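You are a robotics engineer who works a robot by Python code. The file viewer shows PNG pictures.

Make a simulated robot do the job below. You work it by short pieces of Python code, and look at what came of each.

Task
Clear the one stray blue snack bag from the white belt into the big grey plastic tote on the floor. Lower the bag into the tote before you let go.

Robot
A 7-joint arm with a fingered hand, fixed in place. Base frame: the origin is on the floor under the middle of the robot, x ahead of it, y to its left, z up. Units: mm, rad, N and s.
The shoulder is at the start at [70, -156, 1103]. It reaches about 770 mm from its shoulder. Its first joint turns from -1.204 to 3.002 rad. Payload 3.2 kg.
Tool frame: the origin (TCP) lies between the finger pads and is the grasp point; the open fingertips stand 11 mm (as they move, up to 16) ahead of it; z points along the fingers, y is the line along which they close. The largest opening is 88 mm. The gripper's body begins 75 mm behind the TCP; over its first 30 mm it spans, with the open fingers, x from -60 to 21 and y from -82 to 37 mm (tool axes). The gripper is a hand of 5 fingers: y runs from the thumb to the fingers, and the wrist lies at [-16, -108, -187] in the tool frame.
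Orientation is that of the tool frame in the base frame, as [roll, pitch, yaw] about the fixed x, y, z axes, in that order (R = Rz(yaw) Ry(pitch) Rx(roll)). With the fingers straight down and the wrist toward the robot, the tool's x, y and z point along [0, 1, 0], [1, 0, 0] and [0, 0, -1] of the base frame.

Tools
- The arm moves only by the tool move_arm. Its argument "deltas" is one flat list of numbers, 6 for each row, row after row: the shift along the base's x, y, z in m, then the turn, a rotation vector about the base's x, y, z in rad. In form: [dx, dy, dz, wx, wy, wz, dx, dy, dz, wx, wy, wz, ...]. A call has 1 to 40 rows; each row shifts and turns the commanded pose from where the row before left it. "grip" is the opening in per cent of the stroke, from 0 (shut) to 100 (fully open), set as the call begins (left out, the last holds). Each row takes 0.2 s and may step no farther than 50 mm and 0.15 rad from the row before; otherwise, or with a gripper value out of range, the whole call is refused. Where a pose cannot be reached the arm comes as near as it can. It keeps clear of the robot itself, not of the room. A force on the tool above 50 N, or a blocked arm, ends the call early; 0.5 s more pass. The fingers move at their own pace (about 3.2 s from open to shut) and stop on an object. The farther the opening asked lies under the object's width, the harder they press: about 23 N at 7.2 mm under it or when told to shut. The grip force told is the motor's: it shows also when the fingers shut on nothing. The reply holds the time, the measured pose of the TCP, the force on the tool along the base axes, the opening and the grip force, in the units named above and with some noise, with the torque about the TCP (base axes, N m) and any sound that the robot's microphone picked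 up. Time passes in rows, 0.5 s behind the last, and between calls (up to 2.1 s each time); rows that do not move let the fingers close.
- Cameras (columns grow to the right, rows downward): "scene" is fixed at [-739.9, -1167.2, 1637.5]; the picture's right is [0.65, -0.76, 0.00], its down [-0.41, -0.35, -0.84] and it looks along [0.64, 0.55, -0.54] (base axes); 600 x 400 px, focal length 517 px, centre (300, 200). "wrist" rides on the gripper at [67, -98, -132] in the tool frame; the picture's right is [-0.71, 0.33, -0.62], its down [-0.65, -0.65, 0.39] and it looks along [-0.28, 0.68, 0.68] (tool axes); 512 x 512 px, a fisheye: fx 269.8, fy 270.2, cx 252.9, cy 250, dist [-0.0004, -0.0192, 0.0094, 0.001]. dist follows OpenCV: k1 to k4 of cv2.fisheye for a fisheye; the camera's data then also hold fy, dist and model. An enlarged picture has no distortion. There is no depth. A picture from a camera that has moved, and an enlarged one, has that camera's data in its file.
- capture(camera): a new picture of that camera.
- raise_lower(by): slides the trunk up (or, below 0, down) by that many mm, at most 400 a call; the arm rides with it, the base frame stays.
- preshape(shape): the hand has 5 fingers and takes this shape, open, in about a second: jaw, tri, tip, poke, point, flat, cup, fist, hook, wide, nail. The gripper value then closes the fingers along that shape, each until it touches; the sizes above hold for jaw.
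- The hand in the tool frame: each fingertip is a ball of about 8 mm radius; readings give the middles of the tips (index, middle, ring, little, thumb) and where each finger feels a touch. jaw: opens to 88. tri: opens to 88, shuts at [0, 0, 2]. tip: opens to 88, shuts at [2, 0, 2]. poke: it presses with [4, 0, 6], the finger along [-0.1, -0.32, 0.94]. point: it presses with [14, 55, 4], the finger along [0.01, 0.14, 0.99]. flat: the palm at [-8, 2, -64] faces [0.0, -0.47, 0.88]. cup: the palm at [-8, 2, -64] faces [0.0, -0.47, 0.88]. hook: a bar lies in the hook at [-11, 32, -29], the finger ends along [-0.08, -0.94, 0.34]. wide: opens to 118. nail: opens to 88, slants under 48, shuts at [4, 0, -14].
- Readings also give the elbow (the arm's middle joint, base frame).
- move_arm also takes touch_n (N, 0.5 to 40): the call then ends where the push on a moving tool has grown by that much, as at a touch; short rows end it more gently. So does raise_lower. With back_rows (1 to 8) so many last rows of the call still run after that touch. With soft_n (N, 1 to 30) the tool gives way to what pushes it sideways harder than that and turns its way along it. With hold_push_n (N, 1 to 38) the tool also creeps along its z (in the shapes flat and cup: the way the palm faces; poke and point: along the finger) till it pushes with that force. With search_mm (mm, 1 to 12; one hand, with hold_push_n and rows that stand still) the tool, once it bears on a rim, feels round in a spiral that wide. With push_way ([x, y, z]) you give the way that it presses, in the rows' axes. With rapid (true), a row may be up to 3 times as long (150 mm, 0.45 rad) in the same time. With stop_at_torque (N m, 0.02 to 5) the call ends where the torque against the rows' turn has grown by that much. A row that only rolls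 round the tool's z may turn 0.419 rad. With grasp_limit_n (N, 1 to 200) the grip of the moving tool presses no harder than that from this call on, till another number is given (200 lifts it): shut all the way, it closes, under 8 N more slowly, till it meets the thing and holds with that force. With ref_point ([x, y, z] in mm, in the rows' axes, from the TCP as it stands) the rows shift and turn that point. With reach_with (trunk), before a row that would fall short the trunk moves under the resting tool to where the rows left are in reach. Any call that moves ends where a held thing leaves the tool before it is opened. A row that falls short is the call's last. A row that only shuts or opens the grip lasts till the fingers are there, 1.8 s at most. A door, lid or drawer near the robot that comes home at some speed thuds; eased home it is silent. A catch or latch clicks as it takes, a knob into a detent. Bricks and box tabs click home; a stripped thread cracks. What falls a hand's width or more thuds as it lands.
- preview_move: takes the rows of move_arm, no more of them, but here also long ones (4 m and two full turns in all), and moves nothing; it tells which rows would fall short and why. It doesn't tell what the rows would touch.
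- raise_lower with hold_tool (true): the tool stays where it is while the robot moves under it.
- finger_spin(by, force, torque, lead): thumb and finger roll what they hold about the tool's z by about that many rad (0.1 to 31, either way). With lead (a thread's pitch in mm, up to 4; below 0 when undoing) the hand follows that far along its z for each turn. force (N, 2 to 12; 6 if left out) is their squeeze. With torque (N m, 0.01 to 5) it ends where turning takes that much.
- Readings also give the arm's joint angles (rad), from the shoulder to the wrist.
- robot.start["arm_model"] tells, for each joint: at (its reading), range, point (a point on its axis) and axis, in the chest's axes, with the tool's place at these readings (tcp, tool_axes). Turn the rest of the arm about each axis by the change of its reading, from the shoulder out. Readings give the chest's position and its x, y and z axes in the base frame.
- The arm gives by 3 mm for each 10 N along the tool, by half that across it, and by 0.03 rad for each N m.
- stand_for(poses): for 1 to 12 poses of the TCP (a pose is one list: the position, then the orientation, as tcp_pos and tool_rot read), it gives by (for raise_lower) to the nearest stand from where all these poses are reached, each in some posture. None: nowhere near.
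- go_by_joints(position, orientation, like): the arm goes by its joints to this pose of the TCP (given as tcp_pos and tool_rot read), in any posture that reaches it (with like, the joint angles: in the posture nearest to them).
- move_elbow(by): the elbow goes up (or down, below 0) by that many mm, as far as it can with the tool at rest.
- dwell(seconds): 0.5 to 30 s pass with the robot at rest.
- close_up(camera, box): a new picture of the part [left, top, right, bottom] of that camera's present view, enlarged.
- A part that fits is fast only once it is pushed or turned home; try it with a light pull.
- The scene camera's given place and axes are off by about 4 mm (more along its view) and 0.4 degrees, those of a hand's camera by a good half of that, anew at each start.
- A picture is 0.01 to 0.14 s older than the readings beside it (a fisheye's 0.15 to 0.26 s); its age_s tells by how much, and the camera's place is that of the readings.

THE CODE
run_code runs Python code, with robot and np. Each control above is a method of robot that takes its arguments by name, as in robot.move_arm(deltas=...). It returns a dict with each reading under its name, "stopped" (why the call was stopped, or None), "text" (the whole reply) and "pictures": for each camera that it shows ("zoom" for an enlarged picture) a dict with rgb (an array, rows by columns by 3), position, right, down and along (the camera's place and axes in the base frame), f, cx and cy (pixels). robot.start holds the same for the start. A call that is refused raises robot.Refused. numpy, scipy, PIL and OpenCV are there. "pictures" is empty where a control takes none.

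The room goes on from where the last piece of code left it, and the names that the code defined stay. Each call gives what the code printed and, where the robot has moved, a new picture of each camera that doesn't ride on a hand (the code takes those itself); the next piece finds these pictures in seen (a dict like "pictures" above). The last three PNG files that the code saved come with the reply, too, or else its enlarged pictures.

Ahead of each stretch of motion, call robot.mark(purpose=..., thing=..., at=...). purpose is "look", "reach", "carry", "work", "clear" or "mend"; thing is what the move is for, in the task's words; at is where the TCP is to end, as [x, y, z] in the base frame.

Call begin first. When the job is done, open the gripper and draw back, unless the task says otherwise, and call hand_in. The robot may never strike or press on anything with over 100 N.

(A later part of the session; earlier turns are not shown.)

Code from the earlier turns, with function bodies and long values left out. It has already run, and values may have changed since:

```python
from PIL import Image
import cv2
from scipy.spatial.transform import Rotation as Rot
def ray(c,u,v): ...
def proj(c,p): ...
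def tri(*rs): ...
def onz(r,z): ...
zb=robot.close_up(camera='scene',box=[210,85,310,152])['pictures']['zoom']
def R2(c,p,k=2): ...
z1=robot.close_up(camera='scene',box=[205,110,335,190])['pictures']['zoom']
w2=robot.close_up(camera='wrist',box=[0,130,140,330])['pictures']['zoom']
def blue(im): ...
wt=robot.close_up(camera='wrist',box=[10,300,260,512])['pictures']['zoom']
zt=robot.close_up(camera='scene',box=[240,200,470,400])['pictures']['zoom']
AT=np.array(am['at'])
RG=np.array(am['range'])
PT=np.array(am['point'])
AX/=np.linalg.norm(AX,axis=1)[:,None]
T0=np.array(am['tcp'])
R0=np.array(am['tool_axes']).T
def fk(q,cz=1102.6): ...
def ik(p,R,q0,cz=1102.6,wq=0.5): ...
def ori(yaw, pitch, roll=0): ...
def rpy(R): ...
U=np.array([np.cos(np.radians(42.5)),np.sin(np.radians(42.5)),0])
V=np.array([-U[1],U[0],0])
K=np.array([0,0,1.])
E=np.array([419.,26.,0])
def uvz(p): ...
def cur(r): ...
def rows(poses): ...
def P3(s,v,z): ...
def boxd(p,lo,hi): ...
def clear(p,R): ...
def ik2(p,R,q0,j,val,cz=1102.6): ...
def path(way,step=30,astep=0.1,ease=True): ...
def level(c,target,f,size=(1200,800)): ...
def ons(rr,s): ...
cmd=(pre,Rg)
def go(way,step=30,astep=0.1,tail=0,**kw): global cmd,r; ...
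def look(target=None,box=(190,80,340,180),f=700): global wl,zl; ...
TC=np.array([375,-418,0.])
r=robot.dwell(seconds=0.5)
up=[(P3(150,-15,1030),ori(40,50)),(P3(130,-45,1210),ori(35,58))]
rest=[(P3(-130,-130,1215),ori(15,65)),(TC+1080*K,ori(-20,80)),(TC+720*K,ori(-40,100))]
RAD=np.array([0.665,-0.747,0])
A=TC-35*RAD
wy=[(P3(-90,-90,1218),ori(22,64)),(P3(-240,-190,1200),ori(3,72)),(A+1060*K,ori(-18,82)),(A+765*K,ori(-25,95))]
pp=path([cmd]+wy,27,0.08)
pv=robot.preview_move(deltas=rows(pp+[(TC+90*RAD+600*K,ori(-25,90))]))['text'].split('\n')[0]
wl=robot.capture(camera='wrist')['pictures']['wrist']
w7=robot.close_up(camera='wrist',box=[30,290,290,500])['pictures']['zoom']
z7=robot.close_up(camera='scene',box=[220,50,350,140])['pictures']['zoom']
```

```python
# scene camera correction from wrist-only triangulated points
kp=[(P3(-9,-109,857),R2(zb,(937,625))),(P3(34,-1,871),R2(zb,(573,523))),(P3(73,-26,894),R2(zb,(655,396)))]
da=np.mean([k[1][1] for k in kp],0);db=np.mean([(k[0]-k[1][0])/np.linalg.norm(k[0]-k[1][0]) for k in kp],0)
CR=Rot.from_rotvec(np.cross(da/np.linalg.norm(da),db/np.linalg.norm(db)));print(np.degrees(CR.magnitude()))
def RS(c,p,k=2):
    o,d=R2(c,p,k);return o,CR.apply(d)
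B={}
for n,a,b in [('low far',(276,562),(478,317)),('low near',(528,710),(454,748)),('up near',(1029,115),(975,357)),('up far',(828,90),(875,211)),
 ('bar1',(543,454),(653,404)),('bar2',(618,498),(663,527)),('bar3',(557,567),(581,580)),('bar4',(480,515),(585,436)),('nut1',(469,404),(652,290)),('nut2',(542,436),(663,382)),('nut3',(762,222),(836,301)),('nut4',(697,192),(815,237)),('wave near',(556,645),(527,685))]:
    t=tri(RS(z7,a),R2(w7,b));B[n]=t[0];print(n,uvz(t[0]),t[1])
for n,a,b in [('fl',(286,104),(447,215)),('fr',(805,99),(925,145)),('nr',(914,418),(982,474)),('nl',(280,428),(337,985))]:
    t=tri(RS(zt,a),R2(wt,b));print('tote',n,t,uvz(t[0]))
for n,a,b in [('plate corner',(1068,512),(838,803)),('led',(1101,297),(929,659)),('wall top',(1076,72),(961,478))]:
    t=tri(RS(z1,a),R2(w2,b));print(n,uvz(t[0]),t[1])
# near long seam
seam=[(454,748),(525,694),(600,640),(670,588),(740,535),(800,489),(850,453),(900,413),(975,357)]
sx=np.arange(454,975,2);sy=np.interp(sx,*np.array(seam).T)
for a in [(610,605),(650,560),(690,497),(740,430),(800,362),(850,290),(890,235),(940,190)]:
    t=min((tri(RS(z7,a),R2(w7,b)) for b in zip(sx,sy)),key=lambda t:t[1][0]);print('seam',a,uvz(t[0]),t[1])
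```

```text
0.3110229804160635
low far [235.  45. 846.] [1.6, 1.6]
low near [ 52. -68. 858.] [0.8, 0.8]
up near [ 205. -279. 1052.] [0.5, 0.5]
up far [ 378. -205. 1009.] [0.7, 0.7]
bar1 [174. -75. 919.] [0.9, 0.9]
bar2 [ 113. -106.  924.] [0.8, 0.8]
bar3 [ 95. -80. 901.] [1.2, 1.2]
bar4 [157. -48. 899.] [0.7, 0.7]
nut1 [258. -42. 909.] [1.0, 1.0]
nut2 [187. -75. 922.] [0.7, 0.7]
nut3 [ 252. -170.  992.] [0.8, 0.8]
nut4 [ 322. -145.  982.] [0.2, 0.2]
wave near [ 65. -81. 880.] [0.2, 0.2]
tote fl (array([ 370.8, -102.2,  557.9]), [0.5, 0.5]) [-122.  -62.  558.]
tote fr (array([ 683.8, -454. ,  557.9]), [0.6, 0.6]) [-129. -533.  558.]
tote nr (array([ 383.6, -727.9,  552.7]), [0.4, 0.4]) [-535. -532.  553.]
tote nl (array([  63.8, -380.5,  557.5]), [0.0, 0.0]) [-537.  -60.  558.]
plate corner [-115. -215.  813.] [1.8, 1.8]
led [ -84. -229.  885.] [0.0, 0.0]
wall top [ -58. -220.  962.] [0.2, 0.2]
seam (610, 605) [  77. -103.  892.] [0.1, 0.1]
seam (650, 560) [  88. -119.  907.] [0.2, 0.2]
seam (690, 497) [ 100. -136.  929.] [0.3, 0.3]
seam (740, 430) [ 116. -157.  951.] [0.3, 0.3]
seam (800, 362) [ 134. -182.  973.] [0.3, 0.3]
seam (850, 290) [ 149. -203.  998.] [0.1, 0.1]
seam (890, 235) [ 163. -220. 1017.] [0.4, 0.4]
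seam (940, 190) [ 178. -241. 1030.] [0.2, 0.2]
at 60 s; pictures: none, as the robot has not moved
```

```python
def un(x): return x/np.linalg.norm(x)
a_=un(P3(149,-203,998)-P3(88,-119,907)+ (B['nut3']-B['nut2'])*.6+(B['nut4']-B['nut1'])*.4)
w_=(B['low far']-B['low near'])+(B['up far']-B['up near'])+2*(B['nut1']-B['nut2']);w_=un(w_-(w_@a_)*a_);n_=np.cross(a_,w_)
M=np.c_[U,V,K];print('a,w,n',(a_@M).round(2),(w_@M).round(2),(n_@M).round(2))
S0=P3(126,-171,963)
for k,p in B.items(): print(k,np.array([(p-S0)@a_,(p-S0)@w_,(p-S0)@n_]).round())
# lower silhouette in scene picture -> where the rays pass at given depths
for px in [(610,655),(690,570),(760,490),(820,415),(840,370)]:
    o,d=RS(z7,px);print(px,[np.array([(q_-S0)@a_,(q_-S0)@n_]).round() for q_ in [o+d*(dep-(o-S0)@w_)/(d@w_) for dep in (30,50,70)]])
HS=[]
for tx,ty,tz in [(9,50,-1),(-10,52,3),(-28,51,-1),(-45,47,-20)]:
    HS+=[(tx,ty,tz,10),(tx,53,tz-22,11),(tx,48,tz-45,12),(tx,28,-80,14),(tx,0,-100,16),(tx,-35,-120,18)]
HS+=[(0,-53,2,10),(0,-55,-25,11),(0,-60,-55,14),(0,-58,-90,23),(-16,-75,-143,42),(-16,-108,-187,52),(71,-108,-142,19),(40,-90,-142,10)]
HS=np.array(HS,float)
Wd=np.array([np.cos(np.radians(44.5)),np.sin(np.radians(44.5)),0]);Wn=np.array([-Wd[1],Wd[0],0]);W0=P3(-58,-217,0)
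def clr(p,R):
    c=p+HS[:,:3]@R.T;x=np.c_[(c-W0)@Wd,(c-W0)@Wn,c[:,2]]
    return round(min(boxd(q,[0,-8,700],[1000,0,963])-rr for q,rr in zip(x,HS[:,3]))),round(min(c[:,2]-HS[:,3])-839)
def gp(phi,th,sa,dep,sn):
    f,t=np.radians([phi,th]);d=w_*np.cos(f)+a_*np.sin(f)
    z=d*np.cos(t)+n_*np.sin(t);y=d*np.sin(t)-n_*np.cos(t)
    return S0+sa*a_+dep*w_+sn*n_,np.c_[np.cross(y,z),y,z]
print('wall line check',[ (onz(R2(w7,p),962)-W0)@Wn for p in [(838,1000),(841,600),(843,470),(845,200)]],[ (onz(R2(w7,p),839)-W0)@Wn for p in [(662,1000),(737,545),(790,225)]])
for phi in (5,15,25):
  for sa in (-30,-15,0,15):
    p,R=gp(phi,0,sa,85,-14);print(phi,sa,uvz(p),clr(p,R),'wrist',uvz(p+R@[-16,-108,-187]))
p,R=gp(15,0,-10,85,-14)
for v2 in (0.1,.4,.7,1.0):
  for q7 in (2.5,-2.5):
    q,e=ik2(p,R,np.array([2.3,.3,.2,2,-.8,1,q7]),1,v2);print(q.round(2),round(e,1),fk(q)[2][3].round())
```

```text
a,w,n [ 0.46 -0.66  0.59] [ 0.87  0.46 -0.15] [-0.17  0.59  0.79]
low far [-162.  213.   15.]
low near [-165.   -1.  -10.]
up near [160.   6.  -7.]
up far [165. 198. -27.]
bar1 [-68.  93.  13.]
bar2 [-72.  24.   9.]
bar3 [-111.   24.    9.]
bar4 [-105.   94.   16.]
nut1 [-57. 183.  10.]
nut2 [-60. 104.  13.]
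nut3 [ 74. 106.   1.]
nut4 [ 83. 180.  -3.]
wave near [-137.    1.   -2.]
(610, 655) [array([-117.,  -40.]), array([-113.,  -51.]), array([-109.,  -62.])]
(690, 570) [array([-68., -42.]), array([-63., -53.]), array([-58., -64.])]
(760, 490) [array([-23., -41.]), array([-17., -53.]), array([-12., -64.])]
(820, 415) [array([ 18., -39.]), array([ 24., -50.]), array([ 30., -62.])]
(840, 370) [array([ 37., -32.]), array([ 43., -43.]), array([ 49., -54.])]
wall line check [np.float64(0.7104580033344615), np.float64(1.9963744474426042), np.float64(1.783195812128548), np.float64(4.66606157638708)] [np.float64(5.768619427141647), np.float64(6.2310112578388885), np.float64(6.78043910784799)]
5 -30 [ 189. -120.  921.] (22, 6) wrist [  -6. -121. 1016.]
5 -15 [ 196. -130.  930.] (11, 15) wrist [ 1.000e+00 -1.310e+02  1.025e+03]
5 0 [ 203. -140.  939.] (1, 24) wrist [   8. -141. 1034.]
5 15 [ 209. -150.  948.] (-9, 33) wrist [  15. -151. 1043.]
15 -30 [ 189. -120.  921.] (30, 1) wrist [-13. -96. 996.]
15 -15 [ 196. -130.  930.] (20, 10) wrist [  -6. -106. 1005.]
15 0 [ 203. -140.  939.] (10, 19) wrist [ 1.000e+00 -1.160e+02  1.014e+03]
15 15 [ 209. -150.  948.] (-1, 28) wrist [   8. -126. 1023.]
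25 -30 [ 189. -120.  921.] (36, -3) wrist [-14. -70. 976.]
25 -15 [ 196. -130.  930.] (26, 6) wrist [ -8. -80. 985.]
25 0 [ 203. -140.  939.] (16, 15) wrist [ -1. -90. 994.]
25 15 [ 209. -150.  948.] (5, 24) wrist [   6. -100. 1003.]
[ 2.12  0.1   0.41  1.5  -0.58  0.32  2.37] 0.0 [ 295. -170. 1211.]
[ 2.1   0.1   0.4   1.34 -1.49  0.2  -3.  ] 38.4 [ 297. -170. 1206.]
[1.91 0.4  0.79 1.5  0.12 0.24 1.24] 0.0 [ 299. -235. 1163.]
[ 1.9   0.4   0.82  1.49 -2.86 -0.23 -2.07] 5.8 [ 300. -234. 1161.]
[1.34 0.7  1.57 1.6  0.72 0.45 0.01] 22.2 [ 272. -295. 1056.]
[ 1.41  0.7   1.48  1.61 -2.49 -0.43 -3.  ] 23.2 [ 274. -295. 1067.]
[ 1.33  1.    1.57  1.89  0.72  0.41 -0.  ] 95.9 [ 223. -350. 1066.]
[ 1.37  1.    1.52  1.91 -2.54 -0.4  -3.  ] 96.5 [ 223. -350. 1070.]
at 60 s; pictures: none, as the robot has not moved
```

```python
for dep,sn in [(-45,-2),(-25,-8),(0,-13),(30,-17),(60,-17),(90,-17)]:
    o=[(sa,clr(*gp(15,0,sa,dep,sn))) for sa in range(-90,20,3)]
    b=max(o,key=lambda t:min(t[1]));print(dep,sn,b,uvz(gp(15,0,b[0],dep,sn)[0]))
for th in (-10,-5,5):
  for phi in (10,20,30):
    print(th,phi,[max([(sa,clr(*gp(phi,th,sa,dep,-16))) for sa in range(-90,20,3)],key=lambda t:min(t[1])) for dep in (30,90)])
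```

```text
-45 -2 (-69, (7, 8)) [  56. -147.  927.]
-25 -8 (-60, (6, 5)) [  78. -147.  925.]
0 -13 (-48, (6, 5)) [ 106. -147.  924.]
30 -17 (-33, (6, 6)) [ 140. -145.  925.]
60 -17 (-18, (9, 10)) [ 173. -141.  930.]
90 -17 (-6, (14, 13)) [ 205. -135.  932.]
-10 10 [(-39, (11, 12)), (-12, (19, 19))]
-10 20 [(-30, (11, 12)), (-3, (19, 19))]
-10 30 [(-24, (11, 11)), (3, (19, 18))]
-5 10 [(-39, (10, 9)), (-12, (17, 15))]
-5 20 [(-30, (10, 9)), (-3, (17, 16))]
-5 30 [(-24, (10, 9)), (6, (16, 17))]
5 10 [(-39, (4, 2)), (-9, (10, 11))]
5 20 [(-30, (6, 4)), (0, (12, 12))]
5 30 [(-21, (6, 4)), (9, (12, 12))]
at 60 s; pictures: none, as the robot has not moved
```

```python
ins=[]
for dep,sn in [(-25,0),(10,-11),(42,-17),(94,-17)]:
    b=max([(sa,clr(*gp(18,-10,sa,dep,sn))) for sa in range(-90,20,2)],key=lambda t:min(t[1]))
    ins.append(gp(18,-10,b[0],dep,sn));print(dep,sn,b,uvz(ins[-1][0]))
Rp=ins[-1][1];G=ins[-1][0]
def bagclr(p,R):
    c=p+HS[:,:3]@R.T-S0;x=np.c_[c@a_,c@w_,c@n_]
    return round(min(min(boxd(q,[-165,0,-12],[165,210,8]),boxd(q,[-125,20,-42],[125,190,14]))-rr for q,rr in zip(x,HS[:,3])))
rv=Rot.from_matrix(Rp@cmd[1].T).as_rotvec();print(np.degrees(np.linalg.norm(rv)),un(rv)@cmd[1])
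def sl(t): return Rot.from_rotvec(rv*t).as_matrix()@cmd[1]
appr=[(P3(85,-70,1100),sl(.38)),(P3(70,-112,1000),sl(.8)),ins[0]]
pp=path([cmd]+appr,28,0.135);print(len(pp),[(clr(*x),bagclr(*x)) for x in pp])
def rot(R,yaw=0,pitch=0):
    return (Rot.from_rotvec(K*np.radians(yaw))*Rot.from_rotvec(un(np.cross(K,R[:,2]))*np.radians(pitch))).as_matrix()@R
print(robot.preview_move(deltas=rows(pp+ins[1:]))['text'].split('\n')[0])
BC=np.array([Rp.T@(S0+i*a_+j*w_-15*n_-G) for i in (-170,170) for j in (0,210)])
for y1,y2,p2 in [(0,0,40),(-10,-30,40),(-15,-60,35),(-20,-90,35)]:
    carry=[(P3(170,-115,1030),rot(Rp,0,0)),(P3(-110,-150,1050),rot(Rp,y1,0)),(P3(-300,-290,1000),rot(Rp,(y1+y2)/2,10)),(P3(-330,-297,780),rot(Rp,y2,p2*.7)),(P3(-330,-297,520),rot(Rp,y2,p2))]
    print(y1,y2,p2,robot.preview_move(deltas=rows([cmd]+appr+[ins[-1]]+carry))['text'].split('\n')[0])
    p,R=carry[-1];print('   bag',[uvz(p+R@c).tolist() for c in BC],'wrist',uvz(p+R@[-16,-108,-187]),'cam',uvz(p+R@[71,-108,-142]))
```

```text
-25 0 (-60, (16, 16)) [  77. -143.  931.]
10 -11 (-42, (13, 13)) [ 117. -145.  928.]
42 -17 (-28, (14, 12)) [ 153. -143.  927.]
94 -17 (-4, (20, 18)) [ 209. -135.  933.]
138.12292237624536 [-0.03683338  0.48245283  0.87514717]
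21 [((268, 332), 238), ((264, 326), 234), ((257, 314), 222), ((247, 298), 202), ((227, 283), 183), ((204, 269), 165), ((181, 257), 147), ((158, 245), 130), ((137, 235), 115), ((118, 219), 100), ((101, 199), 86), ((85, 180), 73), ((69, 161), 61), ((57, 142), 50), ((50, 123), 40), ((46, 104), 31), ((33, 85), 26), ((25, 63), 24), ((20, 40), 26), ((18, 24), 32), ((16, 16), 36)]
every row is in reach
0 0 40 would fall short: row 6 (row 6: joint 4 at its end (1 is at the shoulder); short by 36.0 mm and 0.0 rad; another posture of the arm reaches the last pose; with reach_with the robot looks for a place from which the rows are in reach)
   bag [[-506.0, -232.0, 552.0], [-389.0, -143.0, 403.0], [-252.0, -444.0, 626.0], [-134.0, -356.0, 477.0]] wrist [-416. -229.  707.] cam [-338. -288.  712.]
-10 -30 40 would fall short: row 6, 7, 8 (row 6: joint 3, 7 at its end (1 is at the shoulder); short by 132.0 mm and 0.087 rad; another posture of the arm reaches the last pose; with reach_with the robot looks for a place from which the rows are in reach)
   bag [[-450.0, -152.0, 552.0], [-304.0, -134.0, 403.0], [-336.0, -464.0, 626.0], [-190.0, -446.0, 477.0]] wrist [-370. -195.  707.] cam [-332. -285.  712.]
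-15 -60 35 would fall short: row 6, 7, 8, 9 (row 6: joint 3, 7 at its end (1 is at the shoulder); short by 144.0 mm and 0.14 rad; another posture of the arm reaches the last pose; with reach_with the robot looks for a place from which the rows are in reach)
   bag [[-363.0, -110.0, 538.0], [-219.0, -177.0, 400.0], [-424.0, -431.0, 631.0], [-281.0, -498.0, 493.0]] wrist [-324. -176.  699.] cam [-336. -272.  710.]
-20 -90 35 would fall short: row 6, 7, 8, 9 (row 6: joint 3, 7 at its end (1 is at the shoulder); short by 153.0 mm and 0.192 rad; another posture of the arm reaches the last pose; with reach_with the robot looks for a place from which the rows are in reach)
   bag [[-265.0, -119.0, 538.0], [-174.0, -249.0, 400.0], [-479.0, -366.0, 631.0], [-388.0, -496.0, 493.0]] wrist [-264. -195.  699.] cam [-323. -273.  710.]
at 60 s; pictures: scene
```

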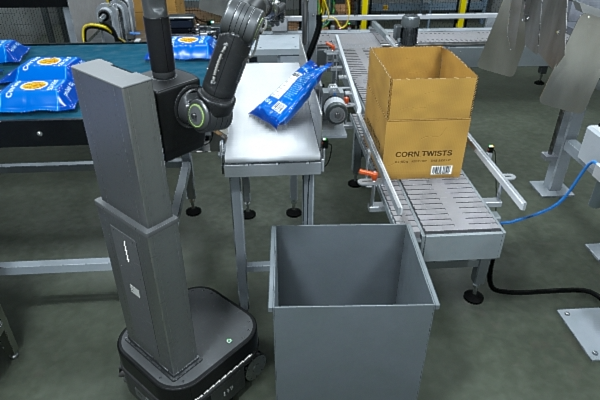

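```python
import time,itertools
def rot3(R,yaw=0,pitch=0,roll=0): return rot(R@Rot.from_rotvec([0,0,np.radians(roll)]).as_matrix(),yaw,pitch)
base=[cmd]+appr+[ins[-1]]
t0=time.time()
C={
'hi0':[(P3(170,-150,1110),rot3(Rp,0,0)),(P3(-100,-270,1120),rot3(Rp,0,0)),(P3(-320,-297,1000),rot3(Rp,0,10)),(P3(-330,-297,780),rot3(Rp,0,28)),(P3(-330,-297,520),rot3(Rp,0,40))],
'hi-30':[(P3(170,-150,1110),rot3(Rp,0,0)),(P3(-100,-270,1120),rot3(Rp,-20,0)),(P3(-320,-297,1000),rot3(Rp,-30,10)),(P3(-330,-297,780),rot3(Rp,-30,28)),(P3(-330,-297,520),rot3(Rp,-30,40))],
'hi-70':[(P3(170,-150,1110),rot3(Rp,-10,0)),(P3(-100,-270,1120),rot3(Rp,-45,0)),(P3(-320,-297,1000),rot3(Rp,-70,10)),(P3(-330,-297,780),rot3(Rp,-70,28)),(P3(-330,-297,520),rot3(Rp,-70,40))],
'lo+10':[(P3(170,-120,1040),rot3(Rp,0,0)),(P3(-110,-190,1050),rot3(Rp,10,0)),(P3(-320,-297,1000),rot3(Rp,0,10)),(P3(-330,-297,780),rot3(Rp,0,28)),(P3(-330,-297,520),rot3(Rp,0,40))],
'lvl':[(P3(170,-150,1060),rot3(Rp,0,0,15)),(P3(-100,-270,1080),rot3(Rp,0,0,20)),(P3(-320,-297,1000),rot3(Rp,-10,10,20)),(P3(-330,-297,780),rot3(Rp,-15,28,10)),(P3(-330,-297,520),rot3(Rp,-20,40))],
}
for k,c in C.items():
    print(k,robot.preview_move(deltas=rows(base+c))['text'].split('\n')[0],round(time.time()-t0))
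def sim(q,poses,cz=1102.6):
    out=[]
    for p,R in poses:
        for it in range(12):
            a,b,pts=fk(q,cz);e=np.r_[p-a,300*Rot.from_matrix(R@b.T).as_rotvec()]
            if np.linalg.norm(e)<.3:break
            J=np.zeros((6,7))
            for j in range(7):
                dq=q.copy();dq[j]+=1e-4;a2,b2,_=fk(dq,cz);J[:,j]=np.r_[a2-a,300*Rot.from_matrix(b2@b.T).as_rotvec()]/1e-4
            d=J.T@np.linalg.solve(J@J.T+100*np.eye(6),e);d*=min(1,.15/np.abs(d).max())
            q=np.clip(q+d,RG[:,0],RG[:,1])
        out.append((q.copy(),np.linalg.norm(e)))
    return out
pp=path([cmd]+appr+ins[1:],28,0.135)
for (q,e),x in list(zip(sim(np.array(r['joint angles']),pp),pp))[::3]: print(uvz(x[0]),q.round(2),round(e),uvz(fk(q)[2][3]))
```

```text
hi0 every row is in reach 0
hi-30 every row is in reach 1
hi-70 would fall short: row 6, 7, 8, 9 (row 6: joint 3, 7 at its end (1 is at the shoulder); short by 172.0 mm and 0.367 rad; another posture of the arm reaches the last pose; with reach_with the robot looks for a place from which the rows are in reach) 2
lo+10 every row is in reach 2
lvl every row is in reach 3
[ 116.  -45. 1210.] [ 2.95  0.33  0.6   1.77 -0.54 -0.22  0.17] 0 [-375.    6. 1334.]
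[ 105.  -51. 1176.] [ 2.97  0.29  0.48  1.91 -0.45 -0.05  0.38] 24 [-371.   15. 1337.]
[  92.  -62. 1128.] [ 2.97  0.24  0.38  2.07 -0.22  0.13  0.54] 26 [-364.   20. 1339.]
[  81.  -75. 1085.] [ 2.94  0.27  0.34  2.16 -0.02  0.27  0.68] 0 [-364.   10. 1335.]
[  74.  -91. 1048.] [2.82 0.34 0.34 2.2  0.12 0.36 0.82] 0 [-358.  -21. 1320.]
[  70. -109. 1008.] [2.65 0.46 0.38 2.19 0.21 0.43 0.97] 0 [-354.  -60. 1292.]
[  70. -133.  946.] [2.35 0.62 0.48 2.1  0.23 0.48 1.17] 0 [-349. -109. 1234.]
[ 126. -145.  927.] [2.16 0.46 0.59 1.83 0.3  0.42 1.23] 0 [-296. -106. 1212.]
[ 200. -137.  931.] [2.09 0.17 0.59 1.51 0.5  0.31 1.23] 0 [-232.  -71. 1205.]
at 60 s; pictures: scene
```

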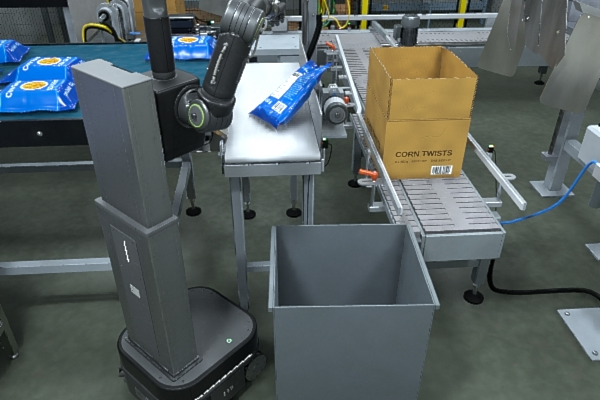

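```python
robot.mark(purpose='mend',thing='blue snack bag',at=G.tolist())
go(appr,28,0.135,grip=100)
look(box=(220,50,350,140))
im=cv2.resize(wl['rgb'],(1024,1024),interpolation=cv2.INTER_CUBIC)
for t in r['fingertips']:
    for x in ins:
        u=proj(wl,x[0]+x[1]@np.array(t))*2+.5;cv2.circle(im,(int(u[0]),int(u[1])),3,(255,0,0),-1)
for k,p in B.items():
    u=proj(wl,p)*2+.5;cv2.circle(im,(int(u[0]),int(u[1])),3,(0,255,0),-1)
Image.fromarray(im).save('wrist.png')
print(uvz(cur(r)[0]),clr(*cur(r)))
```

```text
time: 64.8
tcp_pos: [571.9, -28.7, 930.9]
tool_rot: [-1.696, -0.658, -0.617]
contact_force: [1.0, 1.1, 0.1]
ft_torque: [-0.01, 0.0, 0.0]
grip_width: 84.0
gripper_force: 0.3
shape: jaw
fingertips: [[9.4, 46.1, -0.6], [-10.4, 51.6, 3.7], [-27.3, 47.6, 0.2], [-46.1, 46.7, -19.8], [0.6, -53.1, 1.9]]
joint angles: [0.749, 0.925, 2.211, 2.047, -2.573, -0.88, 3.002]
elbow: [196.2, -339.8, 989.6]
joints allow a turn about the tool's z of: [2.967, -0.175]
trunk travel left (down, up): [-729.0, 111.0]
chest position: [0.7, -2.1, 1103.8]
chest axes: [[1.0, -0.0001, -0.0006], [0.0001, 1.0, 0.0012], [0.0006, -0.0012, 1.0]]
[  76. -144.  931.] (15, 16)
at 65 s; pictures: scene, z.png, wrist.png
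```

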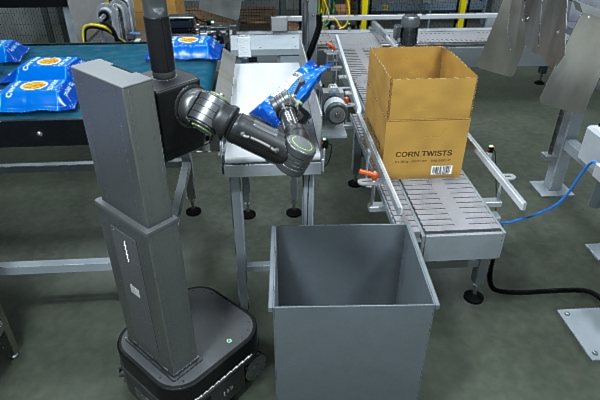

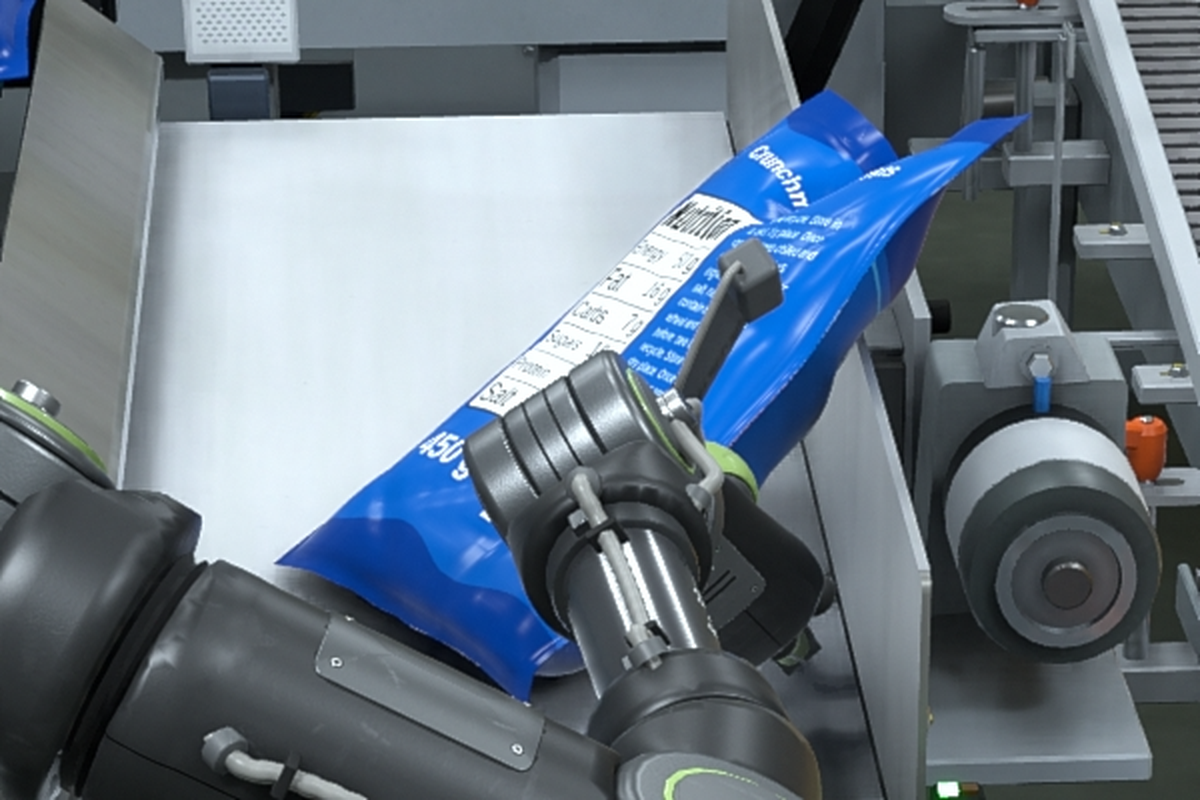

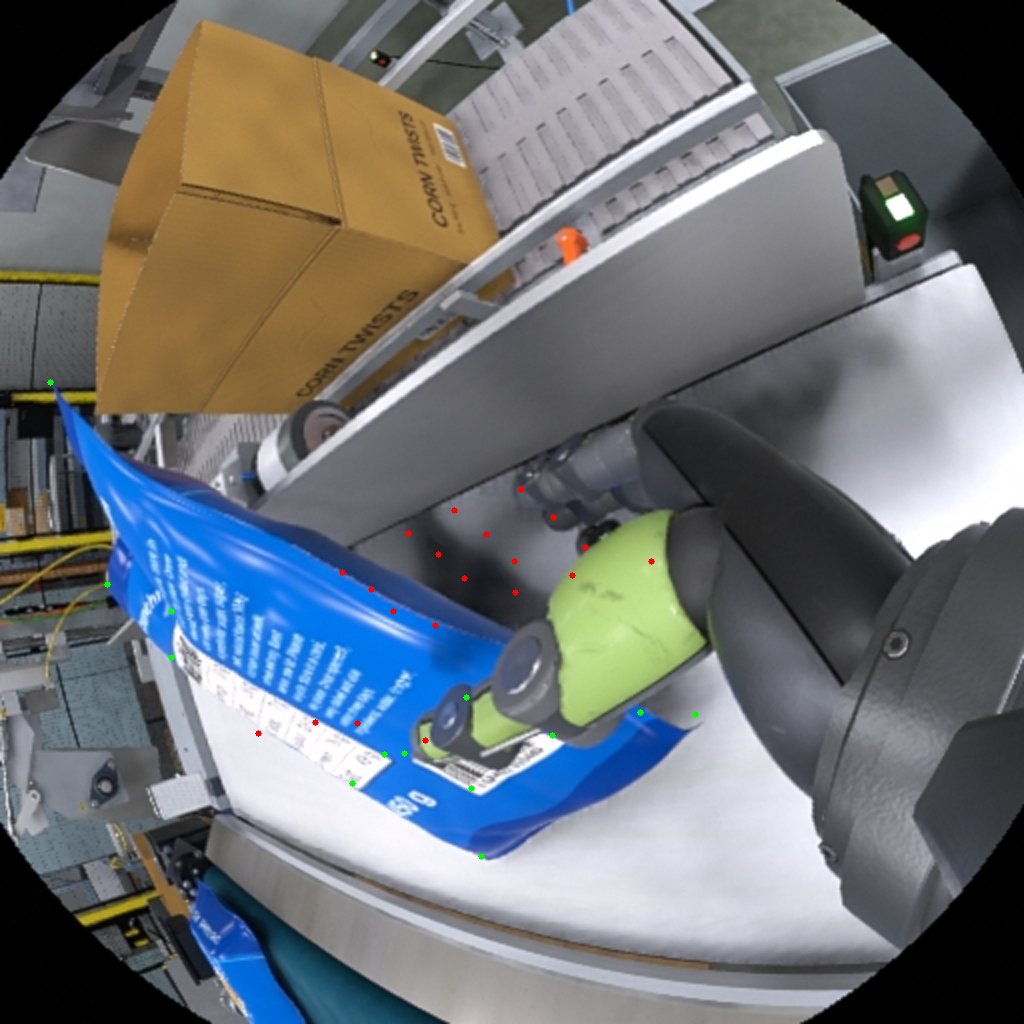

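```python
from scipy.optimize import lsq_linear
def fkj(q,cz=1102.6):
    R=np.eye(3);t=np.array([-0.3,-1.7,cz]);pts=[];ax=[]
    for i in range(7):
        pts.append(R@PT[i]+t);ax.append(R@AX[i])
        Ri=cv2.Rodrigues(AX[i]*(q[i]-AT[i]))[0]
        t=t+R@(PT[i]-Ri@PT[i]);R=R@Ri
    p=R@T0+t;pts=np.array(pts);ax=np.array(ax)
    return p,R@R0,pts,np.r_[np.cross(ax,p-pts).T,300*ax.T]
def sim(q,poses,cz=1102.6):
    out=[];q=np.clip(q,RG[:,0],RG[:,1])
    for p,R in poses:
        for it in range(10):
            a,b,pts,J=fkj(q,cz);e=np.r_[p-a,300*Rot.from_matrix(R@b.T).as_rotvec()]
            if np.linalg.norm(e)<.5:break
            d=lsq_linear(np.r_[J,8*np.eye(7)],np.r_[e,np.zeros(7)],bounds=(np.maximum(RG[:,0]-q,-.2)-1e-9,np.minimum(RG[:,1]-q,.2)+1e-9),method='bvls').x
            q=q+d
        out.append((q.copy(),np.linalg.norm(e)))
    return out
TW=[([-545,-61,0],[-115,-38,560]),([-545,-555,0],[-115,-532,560]),([-126,-555,0],[-115,-38,560]),([-545,-555,0],[-535,-38,560])]
def tclr(q,cz):
    p,R,pts,_=fkj(np.array(q),cz);sp=[]
    for i,j,rr in [(1,3,52),(3,4,50),(4,5,42)]:
        sp+=[(pts[i]+(pts[j]-pts[i])*t,rr) for t in np.linspace(0,1,7)]
    sp+=[(p+R@h[:3],h[3]) for h in HS[-5:]]
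    c=np.array([x[0] for x in sp]);rr=np.array([x[1] for x in sp]);c=(c-E)@M
    return min((np.linalg.norm(np.maximum(0,np.maximum(np.array(lo)-c,c-np.array(hi))),axis=1)-rr).min() for lo,hi in TW)
def maxdown(q,cz=1102.6,m=25):
    d=0
    while d<600 and tclr(q,cz-d-10)>m: d+=10
    return d
q0=np.array(r['joint angles'])
qg=sim(q0,path(ins,15,.1))[-1][0];print(qg.round(2),uvz(fk(qg)[2][3]))
def mk(y1,y2,p2,r2,zf=600,vf=-297):
    return [(P3(170,-135,1060),rot3(Rp,0,0)),(P3(-110,-215,1090),rot3(Rp,y1,0)),(P3(-315,-290,1000),rot3(Rp,(y1+y2)/2,p2*.2,r2*.2)),(P3(-330,vf,800),rot3(Rp,y2*.9,p2*.65,r2*.65)),(P3(-330,vf,zf),rot3(Rp,y2,p2,r2))]
for y1,y2,p2,r2 in [(0,0,40,0),(0,0,65,0),(-10,-30,40,0),(-10,-30,65,0),(0,0,60,-40),(-10,-30,55,-40),(-20,-60,55,-60),(-20,-60,40,-40),(-20,-90,40,0),(-10,-30,60,-80)]:
    c=mk(y1,y2,p2,r2);pp=path([ins[-1]]+c,42,.13);o=sim(qg,pp);q=o[-1][0];p,R=c[-1]
    print((y1,y2,p2,r2),len(pp),'err',round(max(e for _,e in o)),q.round(2),'elbow',uvz(fk(q)[2][3]),'down',maxdown(q),'low',round(min((p+R@b)[2] for b in BC)),robot.preview_move(deltas=rows([cmd]+pp))['text'].split('\n')[0][:100])
```

```text
[ 0.99  0.4   2.11  1.46 -2.63 -0.89  2.9 ] [-278.  -92.  984.]
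(0, 0, 40, 0) 29 err 0 [ 0.93  1.38  1.13  1.4  -2.33 -0.1   2.58] elbow [-505. -109. 1051.] down 340 low 483 every row is in reach
(0, 0, 65, 0) 29 err 0 [ 0.97  1.3   1.24  1.5  -2.4  -0.74  2.51] elbow [-485. -117. 1043.] down 410 low 482 every row is in reach
(-10, -30, 40, 0) 29 err 0 [ 2.72  2.05 -0.25  1.55 -2.64 -0.68  2.78] elbow [-546.  -41.  981.] down 280 low 483 every row is in reach
(-10, -30, 65, 0) 29 err 0 [ 0.61  1.19  1.77  1.42 -2.3  -1.06  2.76] elbow [-477. -109. 1010.] down 380 low 482 every row is in reach
(0, 0, 60, -40) 29 err 0 [ 2.6   2.08 -0.15  1.47 -2.86 -0.29  1.74] elbow [-556.  -30.  982.] down 250 low 471 every row is in reach
(-10, -30, 55, -40) 29 err 37 [ 2.65  2.57  0.25  1.54 -2.86 -0.64  1.58] elbow [-530.   47.  910.] down 200 low 458 would fall short: row 26, 27, 28, 29 (row 26: joint 2, 5 at its end (1 is at the shoulder); short by
(-20, -60, 55, -60) 29 err 76 [ 2.97  1.79 -0.69  1.7  -2.86 -0.93  2.74] elbow [-536.  -80. 1028.] down 330 low 455 would fall short: row 10, 11, 12, 13, 14, 15, 16, 17, 18, 19, 20, 21, 22, 23, 24, 25, 26, 27, 28, 29
(-20, -60, 40, -40) 29 err 76 [ 2.97  1.93 -0.57  1.64 -2.86 -0.99  3.  ] elbow [-531.  -70.  999.] down 310 low 428 would fall short: row 10, 11, 12, 13, 14, 15, 16, 17, 18, 19, 20, 21, 22, 23, 24, 25, 26, 27, 28, 29
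(-20, -90, 40, 0) 29 err 79 [ 2.97  2.57  0.17  1.43 -2.85 -1.34  3.  ] elbow [-482.    5.  896.] down 220 low 483 would fall short: row 11, 12, 13, 14, 15, 16, 17, 18, 19, 20, 21, 22, 23, 24, 25, 26, 27, 28, 29 (ro
(-10, -30, 60, -80) 30 err 8 [ 2.58  2.57  0.22  1.45 -2.86 -0.16  0.97] elbow [-539.   56.  915.] down 170 low 475 would fall short: row 27, 28, 29, 30 (row 27: joint 2, 5 at its end (1 is at the shoulder); short by
at 65 s; pictures: scene
```

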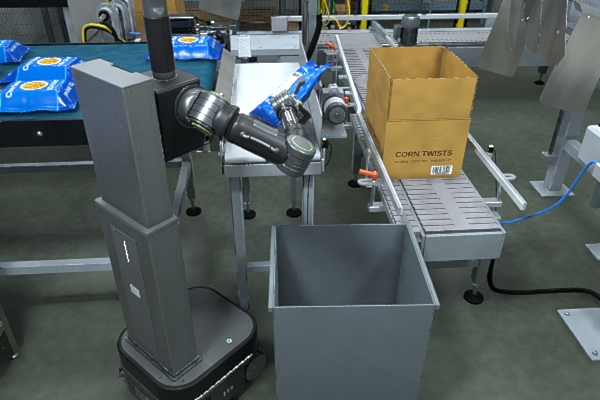

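```python
robot.mark(purpose='mend',thing='blue snack bag',at=G.tolist())
go(ins[1:],14,0.1)
look(box=(220,50,350,140))
print(uvz(cur(r)[0]),clr(*cur(r)))
```

```text
time: 67.6
tcp_pos: [664.3, 66.3, 931.4]
tool_rot: [-1.698, -0.656, -0.613]
contact_force: [0.0, -1.5, 0.4]
ft_torque: [-0.04, 0.04, 0.11]
grip_width: 84.0
gripper_force: 0.1
shape: jaw
fingertips: [[9.4, 46.1, -0.6], [-10.4, 51.6, 3.7], [-28.0, 51.2, -1.4], [-46.1, 46.7, -19.8], [0.6, -53.1, 1.9]]
joint angles: [1.0, 0.417, 2.087, 1.478, -2.611, -0.878, 2.911]
elbow: [275.8, -232.6, 988.2]
joints allow a turn about the tool's z of: [1.745, -0.175]
trunk travel left (down, up): [-729.0, 111.0]
chest position: [1.0, -1.8, 1103.8]
chest axes: [[1.0, 0.0, -0.0008], [0.0, 1.0, 0.001], [0.0008, -0.001, 1.0]]
[ 208. -136.  931.] (18, 17)
at 69 s; pictures: scene, wrist.png, z.png
```

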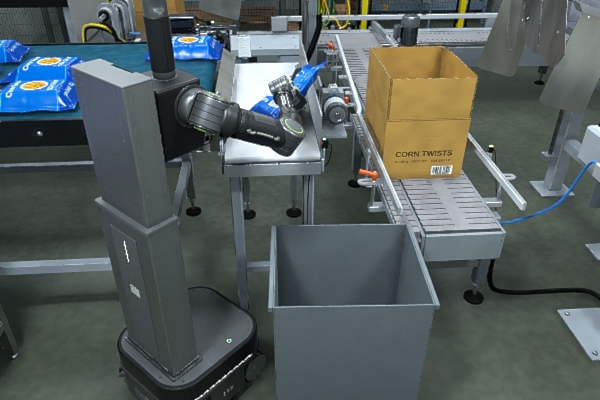

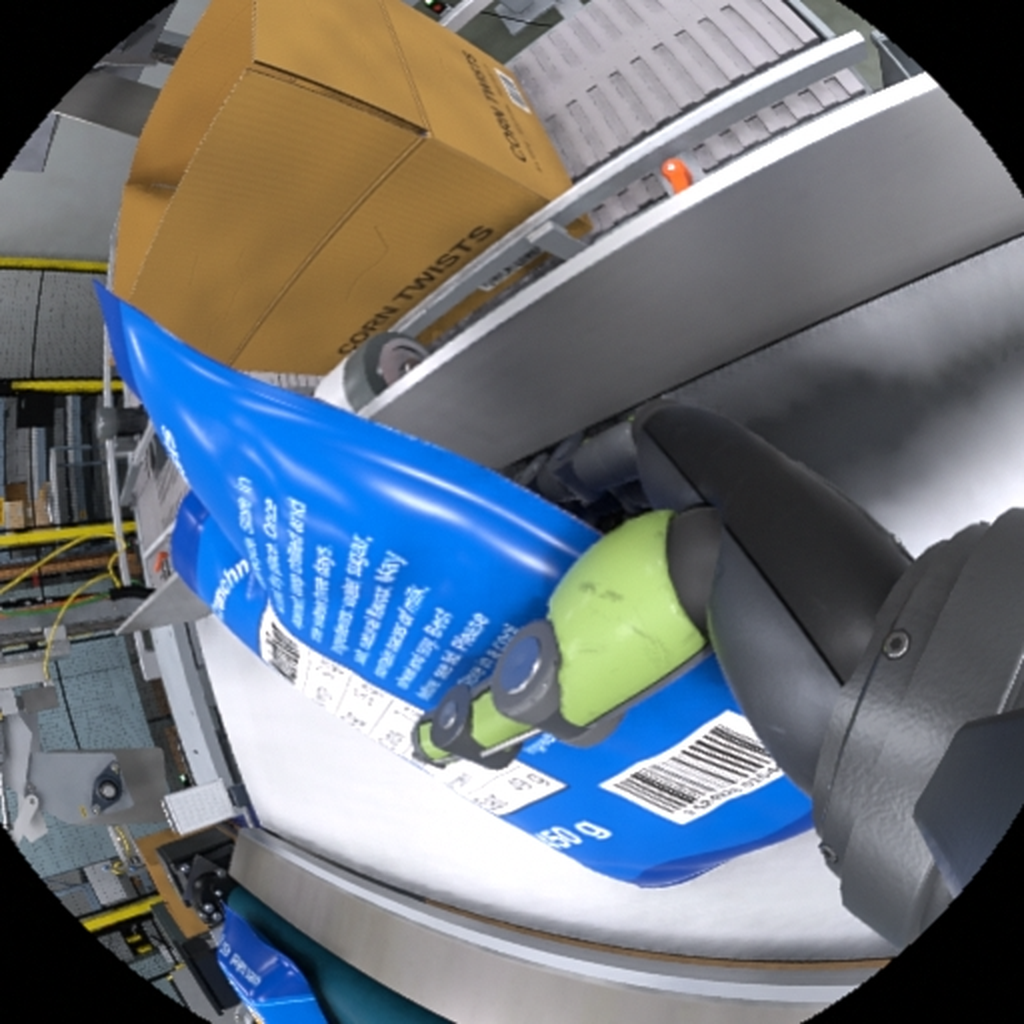

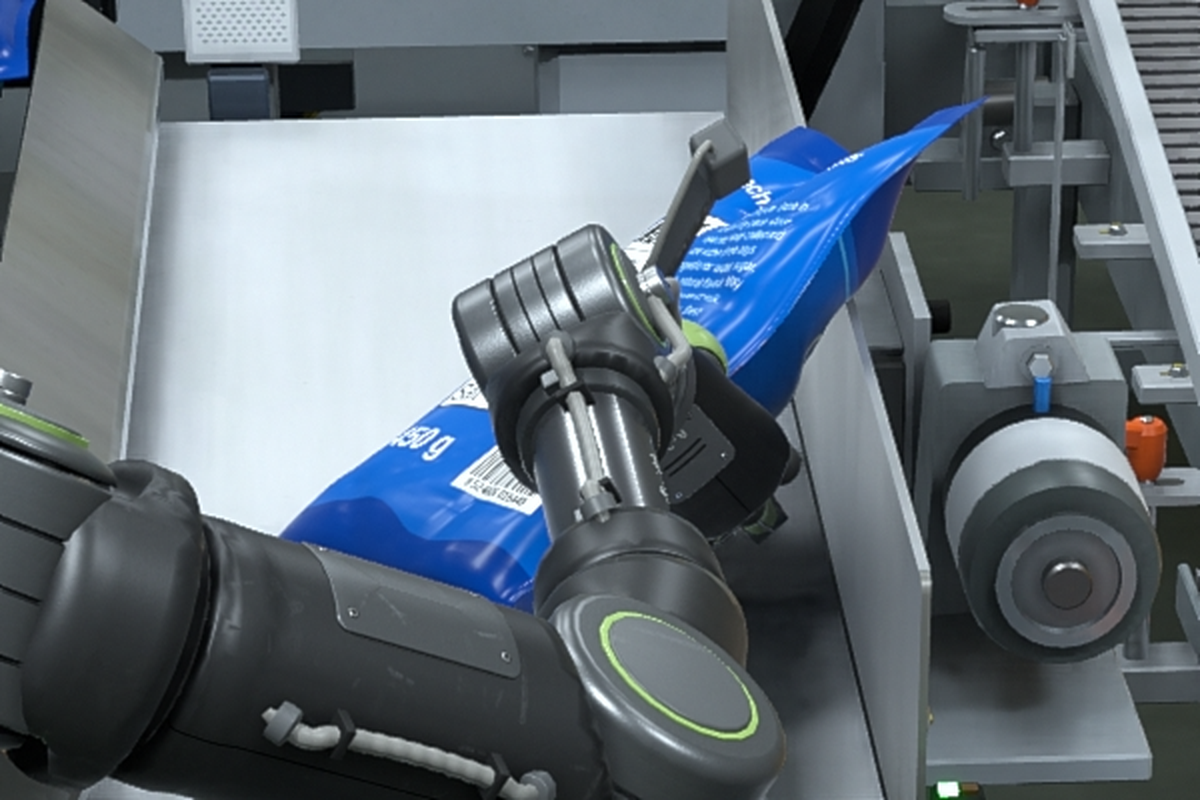

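```python
p,R=cur(r)
for n,a,b in [('up near',(986,98),(93,280)),('bar4',(452,484),(600,785))]:
    t=tri(RS(zl,a),R2(wl,b));print(n,uvz(t[0]),t[1],(R.T@(t[0]-p)).round())
seam=np.array([(200,352),(300,397),(400,432),(500,475),(600,533)]);sx=np.arange(200,600,3);sy=np.interp(sx,*seam.T)
for a in [(730,372),(780,310),(830,228)]:
    t=min((tri(RS(zl,a),R2(wl,b)) for b in zip(sx,sy)),key=lambda t:t[1][0]);print('seam',(R.T@(t[0]-p)).round(),t[1])
r=robot.move_arm(deltas=[0.]*6*20,grip=0,grasp_limit_n=15);print(r['text'])
look(box=(220,50,350,140))
```

```text
up near [ 251. -265. 1045.] [0.5, 0.5] [176.  -9.  13.]
bar4 [226. -37. 884.] [1.8, 1.8] [-102.  -24.   36.]
seam [ 23. -12. -55.] [0.1, 0.1]
seam [ 55. -15. -45.] [0.1, 0.1]
seam [ 92. -25. -35.] [0.0, 0.0]
time: 80.2
tcp_pos: [663.8, 67.3, 932.7]
tool_rot: [-1.7, -0.655, -0.615]
contact_force: [-0.5, 0.1, -0.5]
mean force: [-0.13, -0.39, 0.06]
ft_torque: [-0.06, 0.06, 0.05]
grip_width: 8.7
gripper_force: 15.0
shape: jaw
fingertips: [[8.6, 6.3, -0.1], [-12.6, 2.7, 4.6], [-26.9, 9.2, -0.2], [-46.3, 45.8, -19.6], [0.2, -18.7, 0.6]]
joint angles: [1.0, 0.419, 2.087, 1.482, -2.613, -0.883, 2.913]
elbow: [275.8, -232.6, 988.2]
joints allow a turn about the tool's z of: [1.745, -0.175]
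trunk travel left (down, up): [-729.0, 111.0]
chest position: [1.7, -1.4, 1103.9]
chest axes: [[1.0, 0.0, -0.0015], [0.0, 1.0, 0.0006], [0.0015, -0.0006, 1.0]]
at 82 s; pictures: scene, wrist.png, z.png
```

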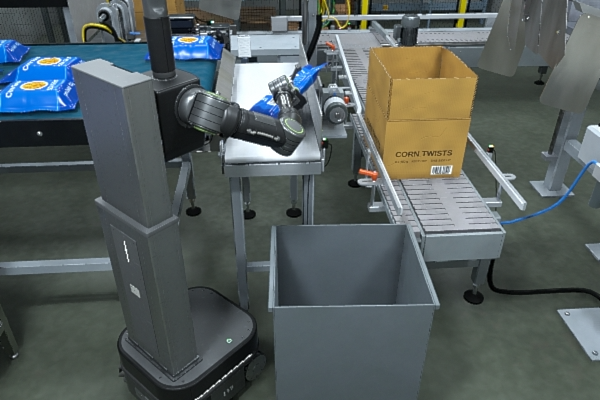

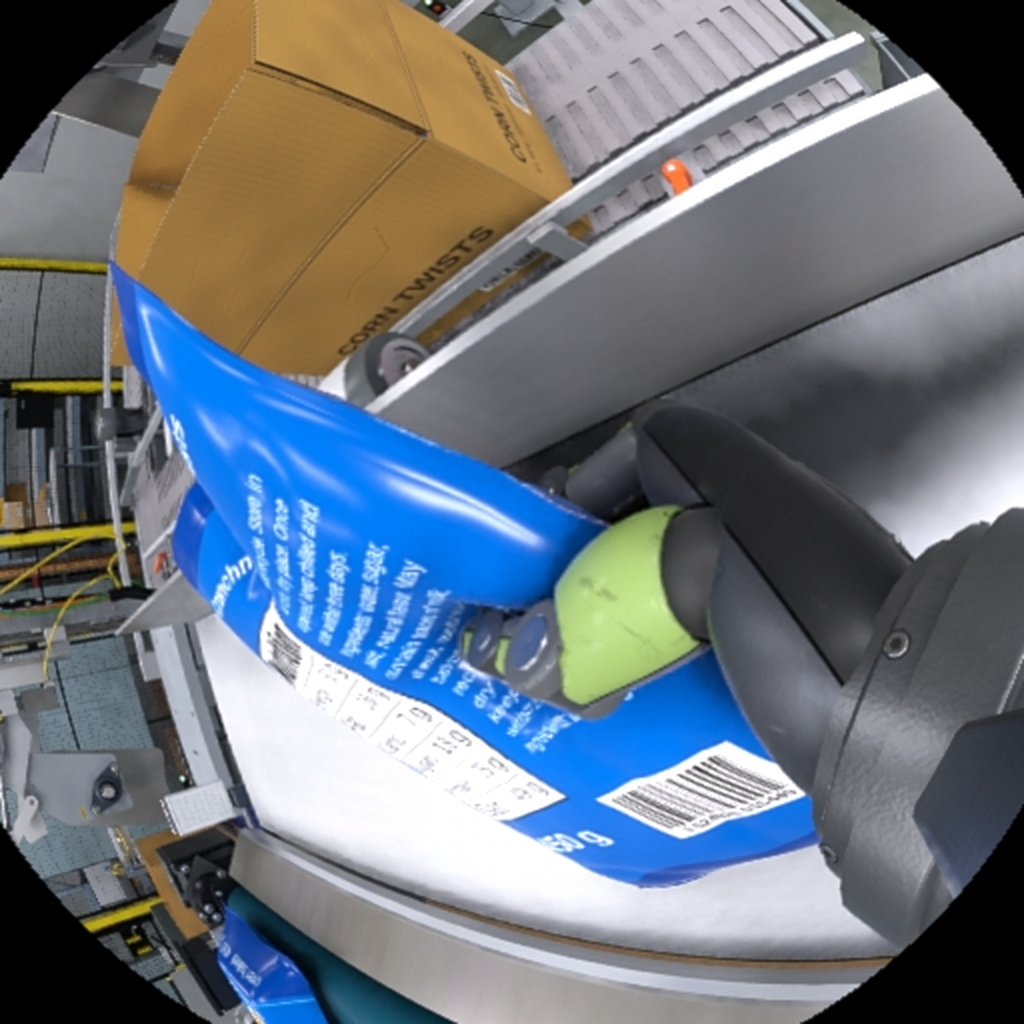

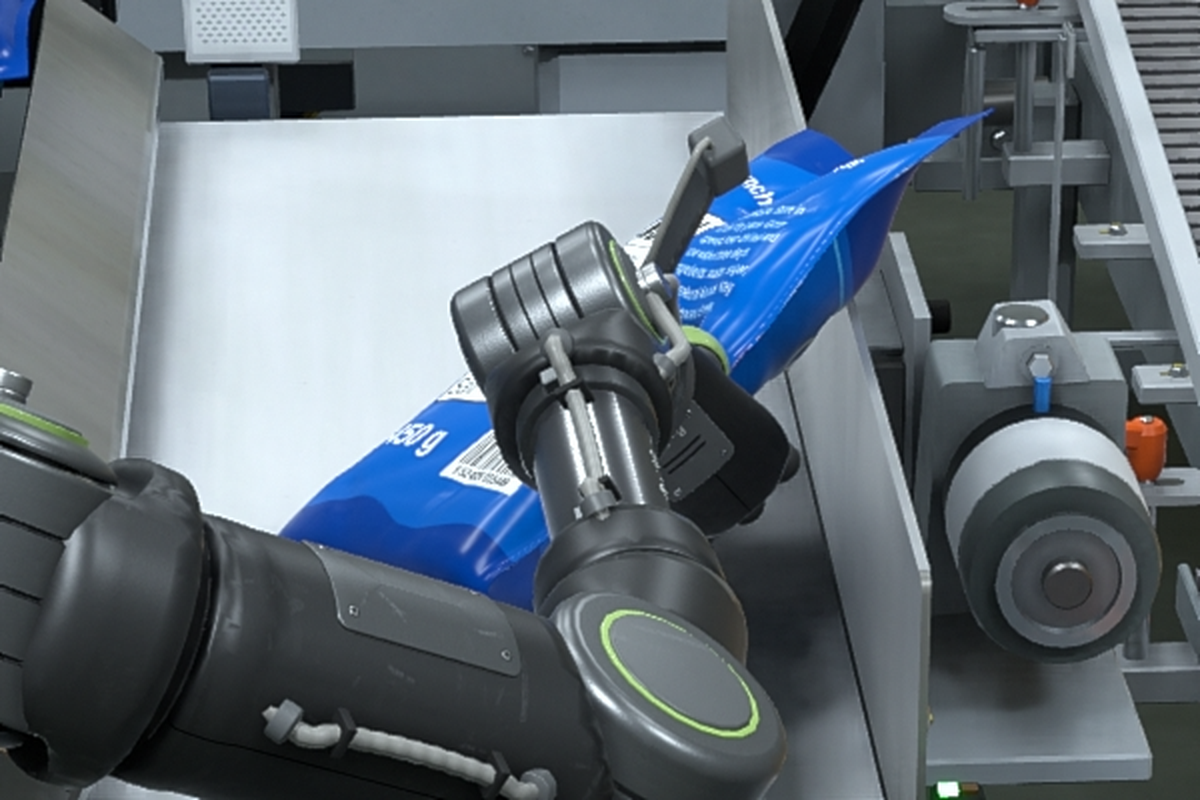

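```python
la=un(np.array([.95,0,.3]));lw=np.array([-la[2],0,la[0]])
def bagpts(droop):
    t=np.radians(droop);w2_=lw*np.cos(t)+np.array([0,1,0])*np.sin(t)
    return np.array([i*la+j*w2_+np.array([0,k,0]) for i in (-165,-110,0,110,172) for j in (-58,0,75,152) for k in ((-10,) if (abs(i)>150 or j in(-58,152)) else (-25,35))])
BP=np.r_[bagpts(0),bagpts(30)]
OB2={'wall':([-58,-226,800],[900,-200,963]),'sensor':([-100,-250,780],[-65,-215,888]),'belt':([-120,-235,0],[900,135,840]),'left':([-130,98,700],[900,400,960])}
for i,b in enumerate(TW): OB2['t%d'%i]=b
def bclr(pp):
    c=np.concatenate([(p+BP@R.T-E)@M for p,R in pp])
    return {k:round(np.linalg.norm(np.maximum(0,np.maximum(np.array(lo)-c,c-np.array(hi))),axis=1).min()) for k,(lo,hi) in OB2.items()}
qg=np.array(r['joint angles'])
opts={}
for p2,zf,sf,vf in [(65,560,-335,-297),(62,540,-335,-300),(70,560,-330,-300),(65,580,-335,-320)]:
    c=[(P3(175,-130,1060),rot3(Rp,0,0)),(P3(-110,-205,1100),rot3(Rp,0,0)),(P3(-340,-290,1020),rot3(Rp,0,p2*.15)),(P3(-365,vf,810),rot3(Rp,0,p2*.6)),(P3(sf,vf,zf),rot3(Rp,0,p2))]
    pp=path([cmd]+c,38,.12);o=sim(qg,pp);q=o[-1][0];p,R=c[-1];opts[(p2,zf)]=(c,pp)
    print((p2,zf),len(pp),'err',round(max(e for _,e in o)),q.round(2),'elbow',uvz(fk(q)[2][3]),'down',maxdown(q),'low',round((p+BP@R.T)[:,2].min()),bclr(pp),robot.preview_move(deltas=rows(pp))['text'].split('\n')[0][:200])
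```

```text
(65, 560) 34 err 0 [ 0.9   1.16  1.2   1.33 -2.41 -0.63  2.57] elbow [-462. -119. 1019.] down 390 low 400 {'wall': 0, 'sensor': 87, 'belt': 0, 'left': 52, 't0': 77, 't1': 108, 't2': 53, 't3': 47} every row is in reach
(62, 540) 34 err 0 [ 0.93  1.08  1.07  1.21 -2.38 -0.49  2.65] elbow [-446. -121. 1010.] down 390 low 385 {'wall': 0, 'sensor': 89, 'belt': 0, 'left': 52, 't0': 80, 't1': 106, 't2': 48, 't3': 53} every row is in reach
(70, 560) 34 err 0 [ 0.89  1.11  1.25  1.3  -2.39 -0.75  2.52] elbow [-451. -120. 1012.] down 390 low 389 {'wall': 0, 'sensor': 87, 'belt': 0, 'left': 52, 't0': 82, 't1': 103, 't2': 59, 't3': 40} every row is in reach
(65, 580) 33 err 0 [ 0.97  1.19  1.19  1.31 -2.31 -0.64  2.45] elbow [-465. -122. 1029.] down 400 low 420 {'wall': 0, 'sensor': 91, 'belt': 0, 'left': 52, 't0': 103, 't1': 84, 't2': 51, 't3': 47} every row is in reach
at 86 s; pictures: scene
```

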